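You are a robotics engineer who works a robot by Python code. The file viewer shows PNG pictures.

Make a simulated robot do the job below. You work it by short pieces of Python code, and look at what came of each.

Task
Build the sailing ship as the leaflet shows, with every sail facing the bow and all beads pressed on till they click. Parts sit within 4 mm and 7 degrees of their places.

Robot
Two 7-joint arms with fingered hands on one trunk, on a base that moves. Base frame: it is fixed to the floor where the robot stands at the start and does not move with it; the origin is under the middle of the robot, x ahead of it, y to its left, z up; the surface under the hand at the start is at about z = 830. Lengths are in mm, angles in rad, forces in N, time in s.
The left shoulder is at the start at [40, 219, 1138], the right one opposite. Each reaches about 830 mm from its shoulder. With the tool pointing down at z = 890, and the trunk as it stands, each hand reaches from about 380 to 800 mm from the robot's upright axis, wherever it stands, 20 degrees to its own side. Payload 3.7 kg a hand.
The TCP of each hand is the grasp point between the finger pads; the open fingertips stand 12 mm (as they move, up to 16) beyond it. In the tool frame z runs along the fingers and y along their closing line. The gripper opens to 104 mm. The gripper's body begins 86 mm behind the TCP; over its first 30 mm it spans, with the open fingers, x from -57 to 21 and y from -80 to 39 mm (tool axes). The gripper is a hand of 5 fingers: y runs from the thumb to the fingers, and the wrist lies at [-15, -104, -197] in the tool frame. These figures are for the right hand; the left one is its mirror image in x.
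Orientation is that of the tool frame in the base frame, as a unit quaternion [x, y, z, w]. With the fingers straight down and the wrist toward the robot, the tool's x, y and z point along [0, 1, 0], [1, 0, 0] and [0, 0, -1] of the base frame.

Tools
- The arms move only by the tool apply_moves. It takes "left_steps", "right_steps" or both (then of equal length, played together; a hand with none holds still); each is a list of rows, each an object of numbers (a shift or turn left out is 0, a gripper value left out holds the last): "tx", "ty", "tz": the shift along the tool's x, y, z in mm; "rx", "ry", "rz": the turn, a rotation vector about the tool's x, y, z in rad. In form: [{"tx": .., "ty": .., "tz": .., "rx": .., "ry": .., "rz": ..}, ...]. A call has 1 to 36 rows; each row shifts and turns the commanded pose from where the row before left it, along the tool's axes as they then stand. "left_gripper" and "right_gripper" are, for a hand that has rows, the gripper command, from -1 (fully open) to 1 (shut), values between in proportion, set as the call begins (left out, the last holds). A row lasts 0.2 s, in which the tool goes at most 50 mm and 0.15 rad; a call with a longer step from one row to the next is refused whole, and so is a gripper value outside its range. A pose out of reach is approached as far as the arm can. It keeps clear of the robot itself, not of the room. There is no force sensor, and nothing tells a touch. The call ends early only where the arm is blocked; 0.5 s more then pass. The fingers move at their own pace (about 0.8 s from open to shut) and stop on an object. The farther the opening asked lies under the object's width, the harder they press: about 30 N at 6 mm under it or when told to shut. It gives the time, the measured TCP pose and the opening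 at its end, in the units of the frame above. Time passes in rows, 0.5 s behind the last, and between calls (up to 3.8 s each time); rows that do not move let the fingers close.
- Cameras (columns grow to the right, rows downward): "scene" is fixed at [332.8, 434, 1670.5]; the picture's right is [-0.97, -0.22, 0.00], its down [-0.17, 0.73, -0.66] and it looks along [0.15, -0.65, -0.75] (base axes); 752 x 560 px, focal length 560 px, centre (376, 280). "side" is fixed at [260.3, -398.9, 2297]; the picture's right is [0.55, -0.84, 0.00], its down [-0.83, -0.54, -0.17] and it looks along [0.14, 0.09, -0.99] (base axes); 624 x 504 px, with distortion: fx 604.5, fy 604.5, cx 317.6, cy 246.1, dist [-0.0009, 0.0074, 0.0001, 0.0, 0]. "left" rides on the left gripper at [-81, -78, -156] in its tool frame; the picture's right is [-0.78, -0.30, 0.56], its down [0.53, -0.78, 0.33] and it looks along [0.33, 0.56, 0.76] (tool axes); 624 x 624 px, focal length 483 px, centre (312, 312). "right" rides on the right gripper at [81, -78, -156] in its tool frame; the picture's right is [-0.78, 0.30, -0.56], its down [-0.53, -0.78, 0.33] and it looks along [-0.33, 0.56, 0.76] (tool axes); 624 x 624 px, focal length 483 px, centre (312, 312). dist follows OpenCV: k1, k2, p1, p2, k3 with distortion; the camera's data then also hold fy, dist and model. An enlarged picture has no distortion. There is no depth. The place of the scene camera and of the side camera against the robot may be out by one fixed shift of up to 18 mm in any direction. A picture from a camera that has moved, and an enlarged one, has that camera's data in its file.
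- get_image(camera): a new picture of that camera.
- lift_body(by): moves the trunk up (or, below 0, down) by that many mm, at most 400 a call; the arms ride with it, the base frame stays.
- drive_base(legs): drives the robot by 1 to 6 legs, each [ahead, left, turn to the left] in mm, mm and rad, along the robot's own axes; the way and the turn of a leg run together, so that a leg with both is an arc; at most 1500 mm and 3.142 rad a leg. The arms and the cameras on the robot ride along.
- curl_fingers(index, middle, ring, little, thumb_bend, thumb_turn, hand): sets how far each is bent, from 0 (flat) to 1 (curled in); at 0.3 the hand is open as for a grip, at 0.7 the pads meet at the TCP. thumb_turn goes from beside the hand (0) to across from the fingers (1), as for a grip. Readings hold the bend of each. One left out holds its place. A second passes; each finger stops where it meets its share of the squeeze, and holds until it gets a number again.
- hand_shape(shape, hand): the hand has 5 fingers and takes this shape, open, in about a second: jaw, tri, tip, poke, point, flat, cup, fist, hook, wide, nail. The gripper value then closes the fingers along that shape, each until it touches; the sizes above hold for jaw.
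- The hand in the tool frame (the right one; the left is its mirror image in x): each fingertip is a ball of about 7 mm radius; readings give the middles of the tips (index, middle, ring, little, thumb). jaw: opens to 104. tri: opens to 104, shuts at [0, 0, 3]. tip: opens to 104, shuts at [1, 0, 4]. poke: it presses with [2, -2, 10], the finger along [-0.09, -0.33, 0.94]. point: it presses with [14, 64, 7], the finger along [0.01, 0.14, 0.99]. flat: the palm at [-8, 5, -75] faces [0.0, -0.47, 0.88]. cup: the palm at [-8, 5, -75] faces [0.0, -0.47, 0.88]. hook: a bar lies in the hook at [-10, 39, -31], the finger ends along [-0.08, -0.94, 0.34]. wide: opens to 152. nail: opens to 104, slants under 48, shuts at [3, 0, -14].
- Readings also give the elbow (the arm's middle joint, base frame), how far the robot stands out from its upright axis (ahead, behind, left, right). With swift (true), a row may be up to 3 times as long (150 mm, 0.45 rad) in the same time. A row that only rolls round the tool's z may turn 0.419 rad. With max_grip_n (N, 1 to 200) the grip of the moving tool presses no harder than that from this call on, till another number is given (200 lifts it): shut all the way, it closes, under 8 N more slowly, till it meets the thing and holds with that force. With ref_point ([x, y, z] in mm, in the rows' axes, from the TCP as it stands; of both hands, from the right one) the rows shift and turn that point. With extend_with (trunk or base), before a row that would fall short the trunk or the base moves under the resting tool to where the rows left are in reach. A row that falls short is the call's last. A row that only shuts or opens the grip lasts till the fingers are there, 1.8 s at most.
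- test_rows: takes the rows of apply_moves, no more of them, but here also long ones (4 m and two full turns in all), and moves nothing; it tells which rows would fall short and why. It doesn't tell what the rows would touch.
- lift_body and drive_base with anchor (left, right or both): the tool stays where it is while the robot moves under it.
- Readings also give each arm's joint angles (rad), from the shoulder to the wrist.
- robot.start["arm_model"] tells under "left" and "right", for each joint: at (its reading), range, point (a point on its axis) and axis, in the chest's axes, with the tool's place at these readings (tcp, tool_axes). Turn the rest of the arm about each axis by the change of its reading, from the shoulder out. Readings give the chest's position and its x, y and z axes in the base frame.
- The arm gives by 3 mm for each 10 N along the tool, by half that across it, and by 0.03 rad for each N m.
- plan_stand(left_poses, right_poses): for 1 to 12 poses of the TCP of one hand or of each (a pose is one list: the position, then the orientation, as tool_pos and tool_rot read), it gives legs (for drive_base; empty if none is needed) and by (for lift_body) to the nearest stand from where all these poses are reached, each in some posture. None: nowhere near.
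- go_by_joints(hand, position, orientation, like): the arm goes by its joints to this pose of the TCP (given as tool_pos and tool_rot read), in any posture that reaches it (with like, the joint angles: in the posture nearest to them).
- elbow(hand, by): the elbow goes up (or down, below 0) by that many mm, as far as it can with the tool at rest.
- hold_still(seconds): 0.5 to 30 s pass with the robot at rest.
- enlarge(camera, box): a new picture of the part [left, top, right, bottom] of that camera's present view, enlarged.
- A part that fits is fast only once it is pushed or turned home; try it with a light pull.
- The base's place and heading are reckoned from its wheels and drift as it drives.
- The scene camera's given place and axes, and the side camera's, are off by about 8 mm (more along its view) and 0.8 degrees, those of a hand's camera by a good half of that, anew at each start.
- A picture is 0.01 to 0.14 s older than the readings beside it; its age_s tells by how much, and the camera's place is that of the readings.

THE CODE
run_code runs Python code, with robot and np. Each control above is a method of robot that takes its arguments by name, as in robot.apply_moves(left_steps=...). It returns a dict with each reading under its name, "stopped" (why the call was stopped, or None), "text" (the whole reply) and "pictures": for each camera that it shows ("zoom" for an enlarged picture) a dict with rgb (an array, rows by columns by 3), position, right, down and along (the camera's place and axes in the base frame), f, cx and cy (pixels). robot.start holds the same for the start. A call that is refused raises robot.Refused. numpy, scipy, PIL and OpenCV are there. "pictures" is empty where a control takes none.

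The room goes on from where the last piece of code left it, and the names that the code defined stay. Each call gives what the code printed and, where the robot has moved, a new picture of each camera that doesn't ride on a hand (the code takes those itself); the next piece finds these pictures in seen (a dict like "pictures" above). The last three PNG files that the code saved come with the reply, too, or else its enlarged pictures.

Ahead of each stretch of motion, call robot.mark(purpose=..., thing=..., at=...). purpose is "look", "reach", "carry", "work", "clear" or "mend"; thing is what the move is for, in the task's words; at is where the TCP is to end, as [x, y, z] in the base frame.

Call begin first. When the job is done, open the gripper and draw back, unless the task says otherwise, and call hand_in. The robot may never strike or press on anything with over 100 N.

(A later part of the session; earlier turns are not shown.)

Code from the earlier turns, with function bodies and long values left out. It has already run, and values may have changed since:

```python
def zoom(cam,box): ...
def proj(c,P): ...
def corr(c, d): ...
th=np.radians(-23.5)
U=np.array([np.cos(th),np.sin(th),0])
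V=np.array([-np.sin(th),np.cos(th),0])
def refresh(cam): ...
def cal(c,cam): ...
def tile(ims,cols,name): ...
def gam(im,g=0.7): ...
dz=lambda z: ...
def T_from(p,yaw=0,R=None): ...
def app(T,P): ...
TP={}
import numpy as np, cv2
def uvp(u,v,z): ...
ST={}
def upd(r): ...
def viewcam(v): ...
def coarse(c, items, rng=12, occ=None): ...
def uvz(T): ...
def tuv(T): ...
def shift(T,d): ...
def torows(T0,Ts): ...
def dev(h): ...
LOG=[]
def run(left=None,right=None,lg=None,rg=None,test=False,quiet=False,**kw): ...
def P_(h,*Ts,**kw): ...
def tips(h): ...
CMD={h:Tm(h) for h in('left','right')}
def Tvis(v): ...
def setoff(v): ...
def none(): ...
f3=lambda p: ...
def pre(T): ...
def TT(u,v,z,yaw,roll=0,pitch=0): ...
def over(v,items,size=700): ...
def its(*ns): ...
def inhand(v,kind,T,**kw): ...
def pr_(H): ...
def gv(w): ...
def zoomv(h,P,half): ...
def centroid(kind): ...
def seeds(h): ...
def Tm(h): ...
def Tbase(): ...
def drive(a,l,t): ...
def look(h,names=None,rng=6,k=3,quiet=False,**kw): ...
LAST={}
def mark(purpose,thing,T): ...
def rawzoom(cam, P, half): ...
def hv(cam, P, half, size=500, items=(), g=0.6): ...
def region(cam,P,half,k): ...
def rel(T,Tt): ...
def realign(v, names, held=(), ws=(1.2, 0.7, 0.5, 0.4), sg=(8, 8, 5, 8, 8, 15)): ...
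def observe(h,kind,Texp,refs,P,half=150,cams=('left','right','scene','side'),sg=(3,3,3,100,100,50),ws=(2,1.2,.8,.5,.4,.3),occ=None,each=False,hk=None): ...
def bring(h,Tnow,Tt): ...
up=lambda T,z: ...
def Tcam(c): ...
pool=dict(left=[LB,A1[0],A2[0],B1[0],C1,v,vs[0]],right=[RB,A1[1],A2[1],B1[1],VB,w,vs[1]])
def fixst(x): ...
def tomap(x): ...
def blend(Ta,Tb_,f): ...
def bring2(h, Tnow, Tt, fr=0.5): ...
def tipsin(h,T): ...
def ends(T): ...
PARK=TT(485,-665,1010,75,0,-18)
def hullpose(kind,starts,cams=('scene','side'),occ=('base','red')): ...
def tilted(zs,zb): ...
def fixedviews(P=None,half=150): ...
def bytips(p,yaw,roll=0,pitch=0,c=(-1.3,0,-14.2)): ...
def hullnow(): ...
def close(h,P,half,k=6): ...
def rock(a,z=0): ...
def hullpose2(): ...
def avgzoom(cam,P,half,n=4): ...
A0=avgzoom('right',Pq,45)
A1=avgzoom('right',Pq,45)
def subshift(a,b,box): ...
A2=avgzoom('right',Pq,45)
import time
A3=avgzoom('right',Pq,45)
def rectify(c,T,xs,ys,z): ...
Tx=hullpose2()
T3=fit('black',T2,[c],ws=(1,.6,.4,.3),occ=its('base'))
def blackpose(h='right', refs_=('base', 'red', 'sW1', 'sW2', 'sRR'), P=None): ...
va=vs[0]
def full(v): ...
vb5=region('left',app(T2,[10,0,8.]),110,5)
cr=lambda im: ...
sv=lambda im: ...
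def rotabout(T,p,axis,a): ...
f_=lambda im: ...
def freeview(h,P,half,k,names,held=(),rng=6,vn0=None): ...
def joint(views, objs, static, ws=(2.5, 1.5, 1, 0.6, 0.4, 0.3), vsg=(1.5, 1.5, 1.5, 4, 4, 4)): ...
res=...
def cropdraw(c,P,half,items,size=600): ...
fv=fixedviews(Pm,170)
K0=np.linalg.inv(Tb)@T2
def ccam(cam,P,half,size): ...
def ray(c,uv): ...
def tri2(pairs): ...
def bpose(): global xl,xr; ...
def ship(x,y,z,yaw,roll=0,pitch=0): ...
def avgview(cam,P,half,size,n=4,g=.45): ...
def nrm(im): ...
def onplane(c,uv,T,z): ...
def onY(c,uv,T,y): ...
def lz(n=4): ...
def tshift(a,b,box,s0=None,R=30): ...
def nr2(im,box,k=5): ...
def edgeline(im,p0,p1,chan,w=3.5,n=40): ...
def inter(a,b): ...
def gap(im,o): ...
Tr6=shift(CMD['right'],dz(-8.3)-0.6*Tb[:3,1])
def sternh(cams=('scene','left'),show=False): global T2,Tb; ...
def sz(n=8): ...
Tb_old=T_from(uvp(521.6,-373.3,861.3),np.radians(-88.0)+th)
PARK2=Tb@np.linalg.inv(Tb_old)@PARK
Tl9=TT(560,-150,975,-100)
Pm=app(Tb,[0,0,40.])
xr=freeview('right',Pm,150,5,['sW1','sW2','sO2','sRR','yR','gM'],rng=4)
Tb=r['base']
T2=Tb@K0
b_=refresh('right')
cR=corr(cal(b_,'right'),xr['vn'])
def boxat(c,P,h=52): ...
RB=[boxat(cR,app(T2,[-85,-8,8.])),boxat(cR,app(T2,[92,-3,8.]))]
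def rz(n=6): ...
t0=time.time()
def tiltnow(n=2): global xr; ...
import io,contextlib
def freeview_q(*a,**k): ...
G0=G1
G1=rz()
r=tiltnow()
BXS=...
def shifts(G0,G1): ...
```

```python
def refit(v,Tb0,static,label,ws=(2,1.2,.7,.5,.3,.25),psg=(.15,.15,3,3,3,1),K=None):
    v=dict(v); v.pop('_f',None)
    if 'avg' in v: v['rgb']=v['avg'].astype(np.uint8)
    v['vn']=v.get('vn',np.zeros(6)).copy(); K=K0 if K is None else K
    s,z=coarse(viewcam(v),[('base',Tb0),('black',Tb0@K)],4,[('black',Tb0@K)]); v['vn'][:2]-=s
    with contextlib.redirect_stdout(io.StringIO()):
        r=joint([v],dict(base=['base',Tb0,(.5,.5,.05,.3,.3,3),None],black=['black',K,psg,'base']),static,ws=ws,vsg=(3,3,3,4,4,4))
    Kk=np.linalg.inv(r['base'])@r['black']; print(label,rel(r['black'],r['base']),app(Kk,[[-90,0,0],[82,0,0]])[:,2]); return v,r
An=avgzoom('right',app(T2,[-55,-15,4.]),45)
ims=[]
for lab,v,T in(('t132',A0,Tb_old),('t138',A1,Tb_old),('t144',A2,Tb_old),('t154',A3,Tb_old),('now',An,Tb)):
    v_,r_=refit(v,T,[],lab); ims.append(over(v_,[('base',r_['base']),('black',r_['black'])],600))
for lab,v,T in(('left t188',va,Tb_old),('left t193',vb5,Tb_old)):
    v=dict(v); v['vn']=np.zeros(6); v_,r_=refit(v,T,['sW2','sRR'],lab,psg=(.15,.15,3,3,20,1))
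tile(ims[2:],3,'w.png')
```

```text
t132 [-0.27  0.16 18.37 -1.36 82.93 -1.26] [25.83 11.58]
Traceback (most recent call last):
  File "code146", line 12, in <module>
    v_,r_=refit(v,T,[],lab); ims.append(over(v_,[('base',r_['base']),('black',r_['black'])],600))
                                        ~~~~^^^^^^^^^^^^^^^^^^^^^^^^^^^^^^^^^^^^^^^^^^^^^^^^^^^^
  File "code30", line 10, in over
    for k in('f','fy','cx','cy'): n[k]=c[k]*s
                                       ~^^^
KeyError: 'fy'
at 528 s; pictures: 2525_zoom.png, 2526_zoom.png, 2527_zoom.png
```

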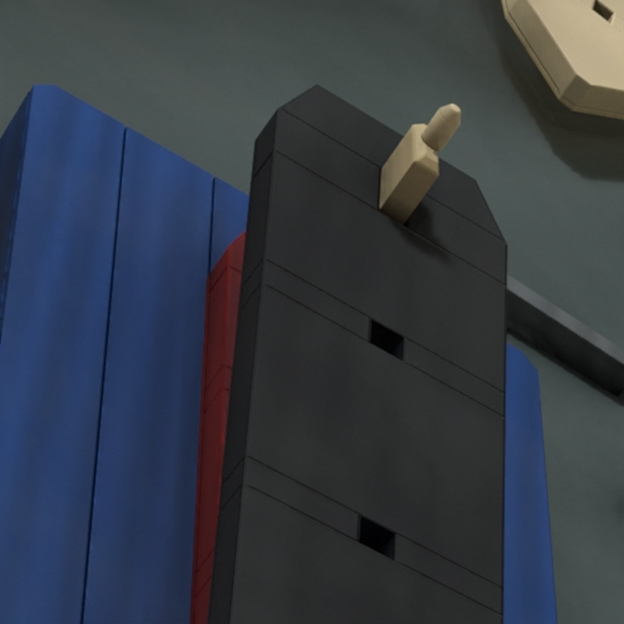

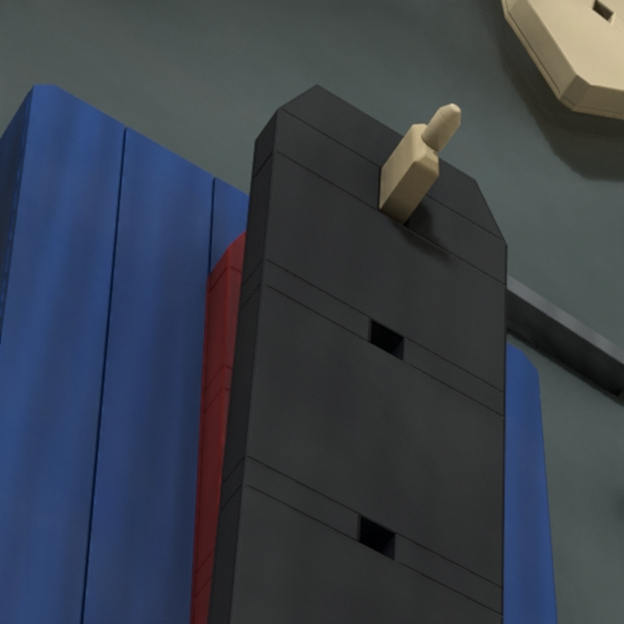

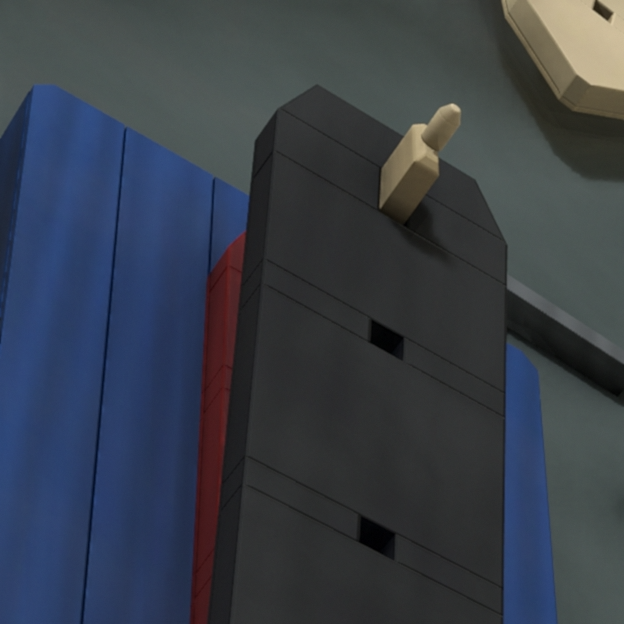

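```python
import inspect, glob, time
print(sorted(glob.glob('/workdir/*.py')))
def views_in(o,depth=0):
    if isinstance(o,dict) and 'rgb' in o: return 1
    if depth<2 and isinstance(o,(list,tuple)): return sum(views_in(x,depth+1) for x in o[:50])
    if depth<2 and isinstance(o,dict): return sum(views_in(x,depth+1) for x in list(o.values())[:50])
    return 0
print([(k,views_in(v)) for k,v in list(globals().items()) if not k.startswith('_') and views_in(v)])
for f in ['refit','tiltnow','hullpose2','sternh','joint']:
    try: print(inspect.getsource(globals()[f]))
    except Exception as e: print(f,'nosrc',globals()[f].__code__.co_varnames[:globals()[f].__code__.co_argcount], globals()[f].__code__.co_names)
```

```text
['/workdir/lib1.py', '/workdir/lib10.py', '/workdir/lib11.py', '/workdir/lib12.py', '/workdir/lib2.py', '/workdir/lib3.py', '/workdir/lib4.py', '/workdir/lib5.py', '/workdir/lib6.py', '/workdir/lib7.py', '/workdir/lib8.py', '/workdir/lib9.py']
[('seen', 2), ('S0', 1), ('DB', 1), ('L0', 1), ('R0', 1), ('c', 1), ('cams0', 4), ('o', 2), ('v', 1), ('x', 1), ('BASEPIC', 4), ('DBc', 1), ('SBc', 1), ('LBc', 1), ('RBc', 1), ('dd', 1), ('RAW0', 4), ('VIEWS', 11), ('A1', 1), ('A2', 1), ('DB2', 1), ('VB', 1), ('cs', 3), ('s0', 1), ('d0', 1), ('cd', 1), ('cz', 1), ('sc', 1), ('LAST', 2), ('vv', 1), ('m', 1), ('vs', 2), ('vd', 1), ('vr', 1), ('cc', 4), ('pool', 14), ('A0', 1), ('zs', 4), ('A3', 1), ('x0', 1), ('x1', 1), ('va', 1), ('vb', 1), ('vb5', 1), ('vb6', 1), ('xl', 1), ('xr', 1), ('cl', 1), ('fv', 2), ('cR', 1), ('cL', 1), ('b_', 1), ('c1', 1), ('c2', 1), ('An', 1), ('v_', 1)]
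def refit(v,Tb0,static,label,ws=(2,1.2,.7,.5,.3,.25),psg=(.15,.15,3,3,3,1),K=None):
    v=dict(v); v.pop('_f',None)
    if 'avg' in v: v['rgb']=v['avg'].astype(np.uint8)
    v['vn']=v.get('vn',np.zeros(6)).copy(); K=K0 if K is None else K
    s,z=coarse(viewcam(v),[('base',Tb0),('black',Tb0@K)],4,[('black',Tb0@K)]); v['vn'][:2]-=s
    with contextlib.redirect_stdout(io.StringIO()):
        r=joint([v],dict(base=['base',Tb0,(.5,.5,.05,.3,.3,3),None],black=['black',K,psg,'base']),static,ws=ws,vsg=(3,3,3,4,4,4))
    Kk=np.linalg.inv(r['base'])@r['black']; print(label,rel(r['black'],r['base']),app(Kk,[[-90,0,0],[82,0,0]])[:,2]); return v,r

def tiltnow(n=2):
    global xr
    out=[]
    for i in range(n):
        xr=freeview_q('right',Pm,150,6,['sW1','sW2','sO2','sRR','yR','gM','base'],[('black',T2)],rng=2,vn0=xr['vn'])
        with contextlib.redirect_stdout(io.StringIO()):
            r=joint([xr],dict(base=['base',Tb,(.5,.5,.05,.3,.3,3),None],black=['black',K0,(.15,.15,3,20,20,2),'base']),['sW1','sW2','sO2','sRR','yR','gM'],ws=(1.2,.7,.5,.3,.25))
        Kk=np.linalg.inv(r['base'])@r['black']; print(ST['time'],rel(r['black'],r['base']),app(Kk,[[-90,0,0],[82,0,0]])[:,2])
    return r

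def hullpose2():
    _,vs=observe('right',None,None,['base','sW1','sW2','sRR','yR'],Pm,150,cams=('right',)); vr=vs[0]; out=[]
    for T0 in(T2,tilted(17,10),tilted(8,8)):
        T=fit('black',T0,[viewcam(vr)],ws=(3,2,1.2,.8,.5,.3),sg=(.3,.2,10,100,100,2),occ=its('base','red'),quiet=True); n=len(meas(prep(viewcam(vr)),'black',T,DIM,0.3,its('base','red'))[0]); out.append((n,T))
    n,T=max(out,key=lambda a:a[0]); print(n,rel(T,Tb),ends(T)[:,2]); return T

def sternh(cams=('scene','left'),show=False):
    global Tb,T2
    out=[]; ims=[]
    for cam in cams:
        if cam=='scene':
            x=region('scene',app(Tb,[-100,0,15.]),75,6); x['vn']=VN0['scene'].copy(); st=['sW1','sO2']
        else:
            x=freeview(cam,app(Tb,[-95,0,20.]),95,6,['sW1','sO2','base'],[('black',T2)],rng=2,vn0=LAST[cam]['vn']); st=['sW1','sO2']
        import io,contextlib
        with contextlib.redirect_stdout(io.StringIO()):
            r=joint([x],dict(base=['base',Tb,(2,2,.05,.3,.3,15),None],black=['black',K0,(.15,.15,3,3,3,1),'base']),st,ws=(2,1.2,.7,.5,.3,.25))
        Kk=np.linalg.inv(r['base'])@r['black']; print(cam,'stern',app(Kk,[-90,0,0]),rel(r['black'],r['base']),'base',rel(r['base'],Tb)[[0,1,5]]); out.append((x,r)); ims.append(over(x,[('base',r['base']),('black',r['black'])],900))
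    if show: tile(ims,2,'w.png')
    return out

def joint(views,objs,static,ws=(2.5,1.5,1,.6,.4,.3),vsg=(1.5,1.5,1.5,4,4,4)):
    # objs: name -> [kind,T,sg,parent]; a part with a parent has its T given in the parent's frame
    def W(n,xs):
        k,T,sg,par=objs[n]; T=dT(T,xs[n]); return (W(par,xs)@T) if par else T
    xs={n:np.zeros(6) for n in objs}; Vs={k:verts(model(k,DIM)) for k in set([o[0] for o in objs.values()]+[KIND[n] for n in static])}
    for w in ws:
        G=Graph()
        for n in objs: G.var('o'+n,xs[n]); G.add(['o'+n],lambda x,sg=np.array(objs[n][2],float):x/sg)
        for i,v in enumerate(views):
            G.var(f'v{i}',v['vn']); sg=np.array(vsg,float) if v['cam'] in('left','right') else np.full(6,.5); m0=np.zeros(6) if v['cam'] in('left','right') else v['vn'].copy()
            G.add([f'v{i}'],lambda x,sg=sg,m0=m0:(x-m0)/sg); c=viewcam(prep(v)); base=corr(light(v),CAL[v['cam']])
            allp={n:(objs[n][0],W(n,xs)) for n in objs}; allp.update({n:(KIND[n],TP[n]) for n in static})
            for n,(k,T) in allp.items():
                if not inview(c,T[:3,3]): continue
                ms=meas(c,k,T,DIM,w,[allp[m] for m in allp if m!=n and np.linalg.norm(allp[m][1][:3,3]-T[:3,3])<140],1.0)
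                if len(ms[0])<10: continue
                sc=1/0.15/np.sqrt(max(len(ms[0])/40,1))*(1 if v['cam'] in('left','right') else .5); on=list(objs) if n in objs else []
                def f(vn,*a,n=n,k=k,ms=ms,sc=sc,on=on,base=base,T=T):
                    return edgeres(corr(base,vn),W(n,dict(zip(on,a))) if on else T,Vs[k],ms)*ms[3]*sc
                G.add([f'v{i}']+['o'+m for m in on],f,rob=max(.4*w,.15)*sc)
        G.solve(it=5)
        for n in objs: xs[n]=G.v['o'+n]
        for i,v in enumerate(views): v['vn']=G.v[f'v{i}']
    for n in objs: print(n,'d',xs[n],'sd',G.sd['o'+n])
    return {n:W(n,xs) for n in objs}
at 528 s; pictures: none, as the robot has not moved
```

```python
for k in ['A0','A1','A2','A3','An','va','vb','vb5','vb6','x0','x1','xl','xr']:
    v=globals()[k]; print(k,v.get('cam'),v['rgb'].shape,round(float(v['f'])),np.round(v['position']),[q for q in v.keys() if q not in('rgb','position','right','down','along','f','cx','cy','cam')], v.get('time'))
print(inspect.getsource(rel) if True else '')
res={}
for k,Tq in [('A0',Tb_old),('A1',Tb_old),('A2',Tb_old),('A3',Tb_old),('An',Tb),('va',Tb_old),('vb5',Tb_old),('vb6',Tb_old)]:
    try:
        res[k]=refit(globals()[k],Tq,['sW1','sW2','sO2','sRR','gM'],k)
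    except Exception as e: print(k,'err',repr(e))
```

```text
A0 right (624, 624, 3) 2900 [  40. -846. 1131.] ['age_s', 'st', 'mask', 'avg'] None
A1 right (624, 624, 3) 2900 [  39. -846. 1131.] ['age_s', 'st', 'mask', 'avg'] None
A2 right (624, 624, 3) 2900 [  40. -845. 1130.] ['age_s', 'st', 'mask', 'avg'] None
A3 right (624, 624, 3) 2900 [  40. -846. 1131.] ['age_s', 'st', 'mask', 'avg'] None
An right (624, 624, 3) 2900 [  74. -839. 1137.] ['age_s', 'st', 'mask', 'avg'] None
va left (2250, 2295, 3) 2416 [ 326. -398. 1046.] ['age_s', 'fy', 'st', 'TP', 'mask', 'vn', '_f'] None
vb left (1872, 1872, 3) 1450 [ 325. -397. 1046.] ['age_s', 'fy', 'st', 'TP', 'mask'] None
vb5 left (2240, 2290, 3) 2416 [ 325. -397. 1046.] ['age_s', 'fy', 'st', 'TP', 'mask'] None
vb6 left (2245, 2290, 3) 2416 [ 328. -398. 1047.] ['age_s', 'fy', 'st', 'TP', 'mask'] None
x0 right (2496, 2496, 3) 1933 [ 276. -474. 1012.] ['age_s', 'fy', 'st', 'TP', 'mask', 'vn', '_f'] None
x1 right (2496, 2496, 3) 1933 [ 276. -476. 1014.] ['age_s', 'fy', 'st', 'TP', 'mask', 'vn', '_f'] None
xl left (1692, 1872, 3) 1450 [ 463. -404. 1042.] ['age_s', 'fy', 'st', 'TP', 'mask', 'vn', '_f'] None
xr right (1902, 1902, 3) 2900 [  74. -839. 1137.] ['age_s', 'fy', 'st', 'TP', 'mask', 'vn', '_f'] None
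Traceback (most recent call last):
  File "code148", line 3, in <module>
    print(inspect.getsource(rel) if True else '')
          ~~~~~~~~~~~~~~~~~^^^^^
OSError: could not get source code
at 528 s; pictures: none, as the robot has not moved
```

```python
res={}
for k,Tq in [('A0',Tb_old),('A1',Tb_old),('A2',Tb_old),('A3',Tb_old),('An',Tb),('va',Tb_old),('vb5',Tb_old),('vb6',Tb_old)]:
    try:
        v=globals()[k]; print(k,v['st'].get('time') if isinstance(v.get('st'),dict) else None,end=' ')
        res[k]=refit(v,Tq,['sW1','sW2','sO2','sRR','gM'],k)
    except Exception as e: print(k,'err',repr(e))
from PIL import Image
ims=[Image.fromarray((globals()[k]['avg'] if 'avg' in globals()[k] else globals()[k]['rgb']).astype(np.uint8)) for k in ['A0','A1','A3','An']]
W_=Image.new('RGB',(1248,1248))
for i,im in enumerate(ims): W_.paste(im,((i%2)*624,(i//2)*624))
W_.save('w.png')
```

```text
A0 131.9 A0 [-0.27  0.16 18.43 -1.39 82.56 -1.28] [25.85 11.67]
A1 137.9 A1 [-0.27  0.15 18.4  -1.37 82.63 -1.28] [25.83 11.63]
A2 144.0 A2 [-0.27  0.16 18.35 -1.73 83.04 -1.16] [25.82 11.55]
A3 154.0 A3 [-0.27  0.16 18.35 -2.43 82.66 -1.09] [25.78 11.58]
An 528.1 An [-0.28  0.17 18.27 -1.67 79.96 -1.05] [25.45 11.72]
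va 188.0 va [-0.5  -0.01 15.14 -2.75 84.92 -1.8 ] [22.77  8.18]
vb5 192.7 vb5 [-0.31  0.23 18.09 -2.69 83.62 -0.77] [25.6  11.24]
vb6 194.2 vb6 [-0.37  0.24 18.37 -2.17 79.95 -0.55] [25.55 11.82]
at 528 s; pictures: w.png
```

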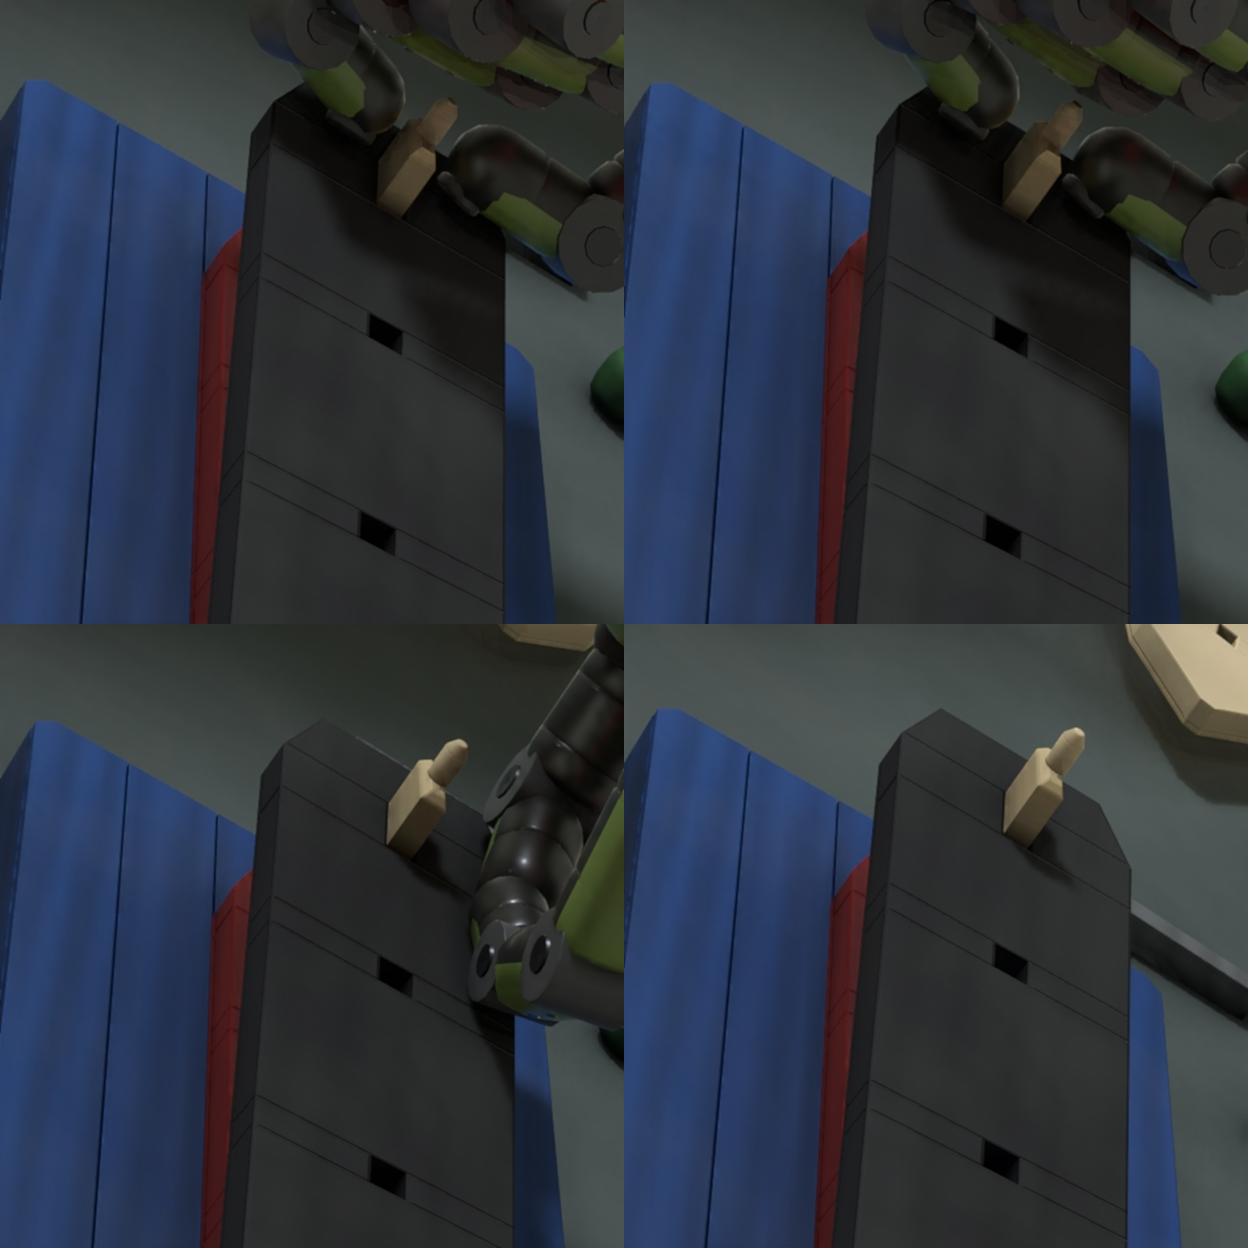

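```python
import linecache
ks=[k for k in linecache.cache if str(k).startswith('code')]
print(len(ks),ks[:5],ks[-5:])
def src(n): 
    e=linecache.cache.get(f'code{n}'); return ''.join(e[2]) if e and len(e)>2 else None
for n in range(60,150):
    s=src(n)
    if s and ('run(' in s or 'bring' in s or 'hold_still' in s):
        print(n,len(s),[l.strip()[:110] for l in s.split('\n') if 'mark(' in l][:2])
```

```text
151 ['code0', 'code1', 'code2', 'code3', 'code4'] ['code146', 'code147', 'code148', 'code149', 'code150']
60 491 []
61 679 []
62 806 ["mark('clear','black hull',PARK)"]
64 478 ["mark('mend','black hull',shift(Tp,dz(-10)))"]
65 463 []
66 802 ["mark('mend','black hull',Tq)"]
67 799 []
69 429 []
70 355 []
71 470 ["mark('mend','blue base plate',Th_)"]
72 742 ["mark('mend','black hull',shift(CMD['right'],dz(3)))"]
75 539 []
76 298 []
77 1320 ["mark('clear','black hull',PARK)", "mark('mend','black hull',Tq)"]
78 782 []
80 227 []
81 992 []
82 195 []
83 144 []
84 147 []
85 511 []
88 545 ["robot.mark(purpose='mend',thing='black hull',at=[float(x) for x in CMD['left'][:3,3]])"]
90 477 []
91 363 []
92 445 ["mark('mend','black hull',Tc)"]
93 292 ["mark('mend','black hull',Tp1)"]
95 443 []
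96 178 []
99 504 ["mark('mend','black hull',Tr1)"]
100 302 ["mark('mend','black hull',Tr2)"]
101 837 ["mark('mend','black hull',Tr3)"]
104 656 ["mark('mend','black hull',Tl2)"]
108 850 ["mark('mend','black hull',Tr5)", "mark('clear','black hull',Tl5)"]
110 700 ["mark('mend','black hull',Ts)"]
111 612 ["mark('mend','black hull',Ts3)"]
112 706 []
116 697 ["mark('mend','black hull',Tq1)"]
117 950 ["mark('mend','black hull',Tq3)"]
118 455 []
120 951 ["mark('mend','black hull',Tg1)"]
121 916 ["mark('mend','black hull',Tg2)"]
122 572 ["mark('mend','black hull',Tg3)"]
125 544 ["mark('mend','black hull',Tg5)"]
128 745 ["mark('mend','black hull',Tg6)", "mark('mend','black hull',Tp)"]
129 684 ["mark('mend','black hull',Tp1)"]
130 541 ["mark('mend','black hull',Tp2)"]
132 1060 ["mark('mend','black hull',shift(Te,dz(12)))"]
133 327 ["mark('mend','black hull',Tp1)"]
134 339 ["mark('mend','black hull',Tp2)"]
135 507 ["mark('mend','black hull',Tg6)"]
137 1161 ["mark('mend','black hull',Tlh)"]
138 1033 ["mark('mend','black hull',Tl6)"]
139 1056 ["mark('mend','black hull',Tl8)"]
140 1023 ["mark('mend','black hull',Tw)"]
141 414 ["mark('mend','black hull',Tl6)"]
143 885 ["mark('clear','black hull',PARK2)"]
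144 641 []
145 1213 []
at 528 s; pictures: none, as the robot has not moved
```

```python
for h,t,C,Mh,w in LOG:
    if t<100: continue
    d=Mh[:3,3]-C[:3,3]; print(h[0],t,np.round(tuv(C)).astype(int),np.round([d@U,d@V,d[2]],1),round(w))
```

```text
r 100.2 [ 520 -398  857    1] [-2.2 -0.2  5.5] 45
r 102.1 [ 520 -398  865    1] [-2.   0.6  0.4] 42
r 102.9 [ 520 -398  870    1] [-1.  -0.4  1.2] 43
l 109.6 [ 523 -306  903 -179] [-1.5  2.7  1.6] 62
l 111.4 [ 518 -306  856 -179] [-3.9  1.4 14.2] 62
r 112.1 [ 520 -398  870    1] [-1.9 -1.4  2.9] 43
r 114.4 [ 521 -398  854    1] [ 0.6 -0.   7.8] 53
r 115.5 [ 521 -398  854    1] [ 1.8 -0.5  6.9] 36
r 116.8 [ 521 -398  863    1] [-0.3 -1.6 -1.2] 36
r 117.7 [ 521 -398  867    1] [-1.7  0.1  0.2] 40
r 119.4 [ 521 -398  867    1] [-0.7 -0.7  2. ] 57
l 123.4 [ 518 -306  908 -179] [-1.8  3.   1.9] 63
r 123.4 [ 484 -665 1005   75] [0.7 0.3 1.6] 57
l 125.5 [ 518 -280  898 -178] [-2.6  1.9  2.9] 18
l 127.4 [ 517 -284  876 -178] [-2.3  0.9 14.7] 19
l 129.5 [ 517 -284  869 -178] [-3.   2.8 23.5] 17
l 130.8 [ 518 -284  877 -178] [-3.9 -1.2 17.7] 20
l 131.9 [ 516 -284  879 -178] [-0.4 -0.9 12.1] 16
l 138.9 [ 516 -284  921 -178] [-1.9  1.7  2.8] 19
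l 142.1 [ 540 -291  900  -88] [-1.2  2.7  2.7] 0
l 144.0 [ 541 -299  868  -88] [-0.7  0.5 18.9] 0
r 188.0 [ 523 -404  887    2] [-0.4  0.4  3.5] 57
r 189.7 [ 523 -404  852    2] [-0.3  0.1  8.8] 53
r 191.2 [ 523 -404  852    2] [2.1 0.4 7.2] 30
r 192.7 [ 523 -404  865    2] [ 0.2 -2.5 -5. ] 27
l 194.2 [ 541 -299  858  -88] [ 1.9 -0.1 26.9] 0
r 194.2 [ 521 -405  865    2] [ 2.2 -1.1 -2.9] 26
l 195.8 [ 541 -299  878  -88] [-1.1  0.6  7.6] 0
r 195.8 [ 523 -404  858    2] [ 0.7 -1.8  2.2] 27
l 198.6 [ 560 -170  965  -60] [-2.9  2.8  2.8] 0
r 198.6 [ 523 -404  862    2] [ 0.3 -0.5  3. ] 59
r 252.0 [ 517 -313  875    2] [0.5 0.8 1.2] 54
r 263.2 [ 518 -313  873    2] [ 0.2 -1.1 -0.1] 43
r 265.3 [ 518 -313  865    2] [-0.4  0.3  6.6] 42
r 317.4 [ 518 -313  871    2] [-1.4 -0.2  1.7] 58
r 318.9 [ 519 -279  899    4] [-0.8  0.5  2. ] 58
r 321.9 [ 519 -279  899    4] [-0.7  0.2  1.7] 58
r 333.0 [ 520 -279  892    4] [-1.5 -0.5  1.4] 58
r 334.4 [ 520 -279  892    4] [-1.7 -0.5  1.1] 41
r 336.5 [ 520 -279  884    4] [-0.6  0.3  7.9] 36
r 359.4 [ 520 -279  890    4] [-1.5 -0.4  2.5] 36
r 361.0 [ 520 -279  890    4] [-1.1  0.2  0.4] 61
l 367.2 [ 522 -323  901 -176] [-0.7  1.5  3.4] 63
r 367.2 [ 529 -410  889    4] [-0.9 -1.7  1.6] 61
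l 369.0 [ 521 -323  862 -176] [-1.9  0.5 12.4] 62
r 369.0 [ 529 -411  878    4] [-1.5  0.2  1.7] 61
r 370.3 [ 529 -411  878    4] [-1.4 -0.3  1.2] 42
l 372.3 [ 521 -323  849 -176] [-0.3 -1.2 24.9] 58
r 372.3 [ 529 -411  891    5] [-2.3 -2.4 -7.7] 34
r 374.2 [ 528 -403  882    4] [-0.1 -8.7  1.4] 34
r 375.0 [ 529 -411  881    4] [-1.6 -1.4  2.9] 34
l 377.0 [ 515 -249  913 -176] [-2.6  2.3  3.1] 64
l 378.7 [ 515 -249  913 -176] [-3.   2.   2.9] 19
l 381.0 [ 517 -249  883 -176] [-3.6  0.6 25.6] 14
l 382.5 [ 517 -249  880 -176] [-1.5 -1.3 24.3] 14
r 382.5 [ 529 -406  881    4] [-1.  -5.8  2.6] 34
l 392.5 [ 517 -249  937 -176] [-1.6  1.9  2.3] 12
r 392.5 [ 529 -411  881    4] [-0.  -1.8  2.4] 30
l 397.0 [ 537 -258  897  -86] [-3.3  2.1  1.4] 2
l 399.2 [ 536 -258  864  -86] [-1.9 -2.  20.7] 0
l 400.9 [ 536 -258  859  -86] [-0.7 -3.3 26.4] 0
r 400.9 [ 529 -407  881    4] [-0.9 -4.5  2. ] 30
r 401.5 [ 529 -411  881    4] [-1.3 -0.8  2.1] 30
l 437.3 [ 536 -258  929  -86] [-2.1  2.8  1.9] 0
r 440.3 [ 529 -411  881    4] [0.2 0.3 1.4] 63
l 443.4 [ 518 -275  900 -176] [-1.7  0.6  1.6] 62
r 443.4 [ 526 -367  880    4] [-1.4 -1.   1.4] 63
l 445.8 [ 517 -275  882 -176] [-2.   2.2  3.1] 62
r 445.8 [ 525 -367  862    4] [ 0.2  0.5 11.5] 64
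l 447.3 [ 517 -275  882 -176] [-3.1  1.8 -0.2] 36
l 449.4 [ 517 -275  897 -176] [-2.7  1.3 -9.3] 28
r 449.4 [ 525 -367  850    4] [ 1.8  0.8 25.9] 63
l 451.1 [ 517 -275  882 -176] [-1.1  3.2 -1.8] 29
r 451.1 [ 525 -367  859    4] [ 0.5  0.6 15.4] 46
l 452.6 [ 517 -275  882 -176] [-2.3  2.6  2.6] 58
l 453.7 [ 517 -275  890 -176] [-2.1  1.7  0.9] 57
l 455.2 [ 517 -275  890 -176] [-1.4  0.8  2.1] 36
l 460.6 [ 517 -275  888 -176] [-1.7  2.5 -4.4] 31
l 461.6 [ 517 -275  880 -176] [-1.5  3.  -2.1] 32
l 463.1 [ 517 -275  880 -176] [-2.7  1.4  1.1] 59
r 464.6 [ 525 -367  874    4] [-0.6  0.5  1.9] 62
l 468.1 [ 560 -150  975 -100] [-1.6  1.4  1. ] 59
r 468.1 [ 505 -636 1010   79] [-0.3  0.4  2. ] 63
at 528 s; pictures: none, as the robot has not moved
```

```python
I4=np.eye(4)
print('K0',rel(K0,I4),app(K0,[[-90,0,0],[82,0,0]])[:,2])
for k in['res1','res2']:
    r_=globals()[k]; Kk=np.linalg.inv(r_['base'])@r_['black']; print(k,rel(Kk,I4),app(Kk,[[-90,0,0],[82,0,0]])[:,2])
print('Tx',rel(Tx,Tb_old),app(np.linalg.inv(Tb_old)@Tx,[[-90,0,0],[82,0,0]])[:,2])
print('T3',rel(T3,Tb_old),app(np.linalg.inv(Tb_old)@T3,[[-90,0,0],[82,0,0]])[:,2])
for k in ['x0','x1']:
    v=globals()[k]; print(k,v['st']['time'],end=' '); refit(v,Tb_old,['sW1','sW2','sO2','sRR'],k,psg=(.15,.15,3,20,20,2))
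for k in ['vb5','vb6']:
    v=globals()[k]; print(k,v['st']['time'],end=' '); v_,r_=refit(v,Tb_old,['sW1','sW2','sO2','sRR'],k,psg=(.15,.15,3,20,20,2)); print(rel(r_['base'],Tb_old))
print([ (v['cam'],v['st']['time']) for v in pool], [(v['cam'],v['st']['time']) for v in fv])
r=tiltnow(1)
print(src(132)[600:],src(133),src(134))
```

```text
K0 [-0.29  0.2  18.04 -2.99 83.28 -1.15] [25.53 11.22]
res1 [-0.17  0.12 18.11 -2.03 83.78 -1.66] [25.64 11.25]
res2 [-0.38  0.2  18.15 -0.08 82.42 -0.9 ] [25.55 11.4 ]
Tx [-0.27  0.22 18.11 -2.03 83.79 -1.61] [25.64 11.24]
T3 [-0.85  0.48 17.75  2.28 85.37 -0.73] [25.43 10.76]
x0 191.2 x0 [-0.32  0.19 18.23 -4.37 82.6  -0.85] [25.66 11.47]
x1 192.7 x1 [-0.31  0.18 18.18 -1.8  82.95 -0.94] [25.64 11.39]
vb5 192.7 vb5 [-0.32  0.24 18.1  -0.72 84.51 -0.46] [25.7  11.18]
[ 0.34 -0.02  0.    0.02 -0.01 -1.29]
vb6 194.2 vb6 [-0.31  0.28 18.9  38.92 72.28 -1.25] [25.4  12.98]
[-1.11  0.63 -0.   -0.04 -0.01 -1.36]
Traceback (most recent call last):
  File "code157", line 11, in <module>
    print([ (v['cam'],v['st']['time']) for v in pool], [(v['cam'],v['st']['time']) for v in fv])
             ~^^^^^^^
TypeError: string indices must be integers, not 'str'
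at 528 s; pictures: none, as the robot has not moved
```

```python
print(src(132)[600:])
yawb=uvz(Tb)[3]
pe=app(T2,[-82,22.5,8.])
Te=bytips(pe+dz(8.8),yawb-23.5,0,4.6,c=(-3.3,-2.2,-14.4)); Te=rotabout(Te,pe,Tb[:3,0],-0.10); print(tuv(Te))
Tc=shift(Te,dz(12-2.3)+np.array(uvp(2.4,-2.2,0)))
seq=P_('left',shift(Tc,dz(40)),Tc,vmax=35,wmax=0.14,acc=12,rnd=15); print(len(seq))
print(robot.test_rows(left_steps=torows(CMD['left'],seq+[shift(Tc,dz(-36))]))['text'][:300])
mark('mend','black hull',Tc)
upd(robot.hand_shape(shape='nail',hand='left'))
run(left=seq,lg=1,max_grip_n=30)
print(tips('left')[[0,1,4]],ST['time'])
xl=freeview_q('left',app(Tb,[-60,-20,10.]),150,3,['sW1','sW2','sO2','base'],[('black',T2)],rng=3); LAST['left']=xl; setoff(xl)
print('tips in plank',app(np.linalg.inv(T2)@Tvis(xl),tips('left'))[[0,1,4]],ST['time'])
tile([hv('left',pe+dz(8),40,800),hv('right',pe+dz(8),50,800)],2,'w.png')
```

```text
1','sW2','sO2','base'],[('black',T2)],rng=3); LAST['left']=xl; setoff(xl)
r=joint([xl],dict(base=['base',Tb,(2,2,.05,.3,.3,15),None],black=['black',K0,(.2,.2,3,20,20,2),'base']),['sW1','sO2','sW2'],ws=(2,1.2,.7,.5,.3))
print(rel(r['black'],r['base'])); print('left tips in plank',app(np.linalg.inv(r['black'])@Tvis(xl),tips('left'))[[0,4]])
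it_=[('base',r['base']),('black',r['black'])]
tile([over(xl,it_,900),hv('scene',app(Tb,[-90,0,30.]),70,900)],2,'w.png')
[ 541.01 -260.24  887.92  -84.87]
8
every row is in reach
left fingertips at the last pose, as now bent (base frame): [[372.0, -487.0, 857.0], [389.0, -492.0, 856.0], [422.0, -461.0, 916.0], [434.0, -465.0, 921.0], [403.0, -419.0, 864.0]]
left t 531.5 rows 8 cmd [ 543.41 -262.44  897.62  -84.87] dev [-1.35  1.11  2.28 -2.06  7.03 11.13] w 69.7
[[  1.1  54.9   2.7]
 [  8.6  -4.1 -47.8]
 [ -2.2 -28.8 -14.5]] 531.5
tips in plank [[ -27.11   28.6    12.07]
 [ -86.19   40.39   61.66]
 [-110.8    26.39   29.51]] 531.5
at 533 s; pictures: scene, side, w.png
```

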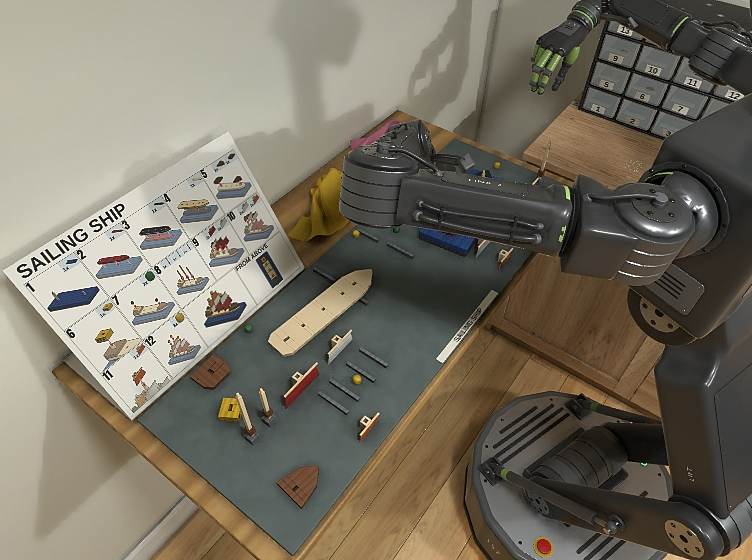

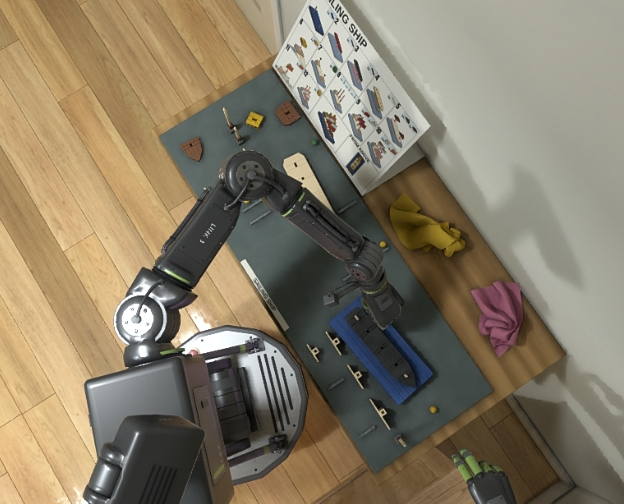

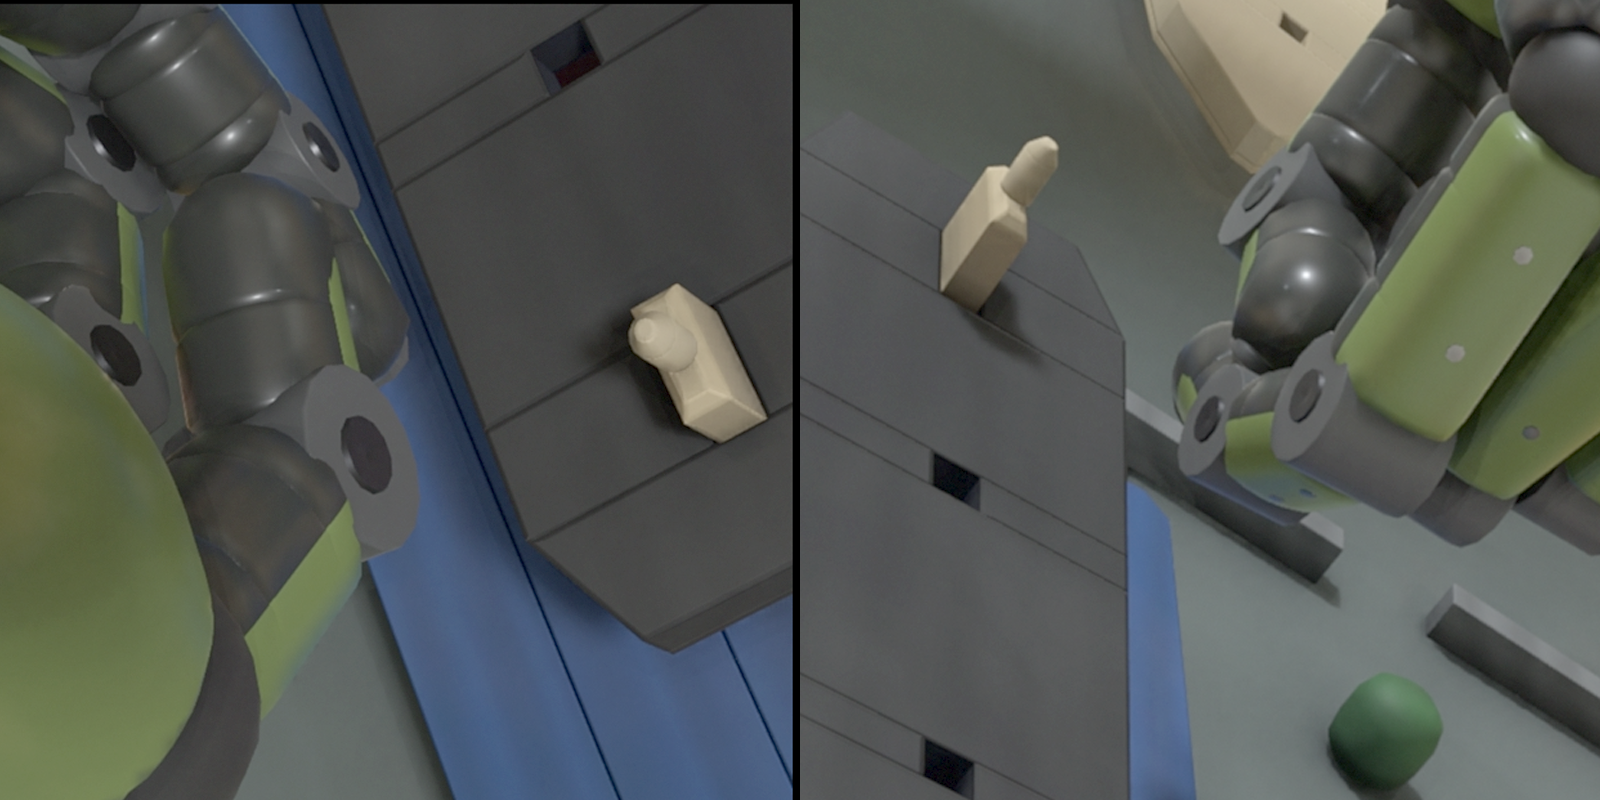

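```python
r_=upd(robot.get_image(camera='left')); print(ST['time'],dev('left'),ST['left_width'],tips('left')[[0,1,4]],ST['left_bend'])
r=tiltnow(1); print('base',rel(r['base'],Tb))
xl=freeview_q('left',app(Tb,[-60,-20,10.]),150,3,['sW1','sW2','sO2','base'],[('black',T2)],rng=3); LAST['left']=xl; setoff(xl)
print('tips in plank',app(np.linalg.inv(r['black'])@Tvis(xl),tips('left'))[[0,1,4]],ST['time'])
none()
```

```text
531.5 [-1.35  1.11  2.28 -2.06  7.03 11.13] 69.7 [[  1.1  54.9   2.7]
 [  8.6  -4.1 -47.8]
 [ -2.2 -28.8 -14.5]] [0.32, 0.93, 0.95, 0.96, 0.41, 1.0]
531.5 [-0.26  0.19 18.38  8.44 79.43 -1.3 ] [25.53 11.88]
base [-0.8  -0.89  0.    0.05 -0.11 -1.12]
tips in plank [[ -26.03   29.64   10.92]
 [ -84.91   42.3    60.52]
 [-109.66   27.81   28.69]] 531.5
at 533 s; pictures: n.png
```

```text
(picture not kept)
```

```python
r_=upd(robot.hold_still(seconds=0.5)); print(ST['time'],dev('left'),ST['left_width'],tips('left')[[0,1,4]],ST['left_bend'])
r=tiltnow(2); print('base',rel(r['base'],Tb))
xl=freeview_q('left',app(Tb,[-60,-20,10.]),150,3,['sW1','sW2','sO2','base'],[('black',T2)],rng=3); LAST['left']=xl; setoff(xl)
print('tips in plank',app(np.linalg.inv(r['black'])@Tvis(xl),tips('left'))[[0,1,4]],ST['time'])
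tile([over(xr,[('base',r['base']),('black',r['black'])],1000),over(xl,[('base',r['base']),('black',r['black'])],1000)],2,'w.png')
```

```text
533.9 [-3.03  1.47  0.58  0.26  5.65  8.97] 0.2 [[ -3.1   6.5 -15. ]
 [  8.6  -2.8 -57.3]
 [ -4.7  13.  -27.4]] [0.76, 1.0, 1.0, 1.0, 1.0, 1.0]
533.9 [-0.26  0.18 18.38  8.52 79.44 -1.14] [25.52 11.87]
533.9 [-0.26  0.17 18.39  8.91 79.38 -1.1 ] [25.53 11.89]
base [-0.82 -0.93  0.    0.05 -0.11 -0.69]
tips in plank [[-74.34  27.4   29.13]
 [-83.58  43.65  69.91]
 [-67.8   27.21  41.61]] 533.9
at 534 s; pictures: scene, side, w.png
```

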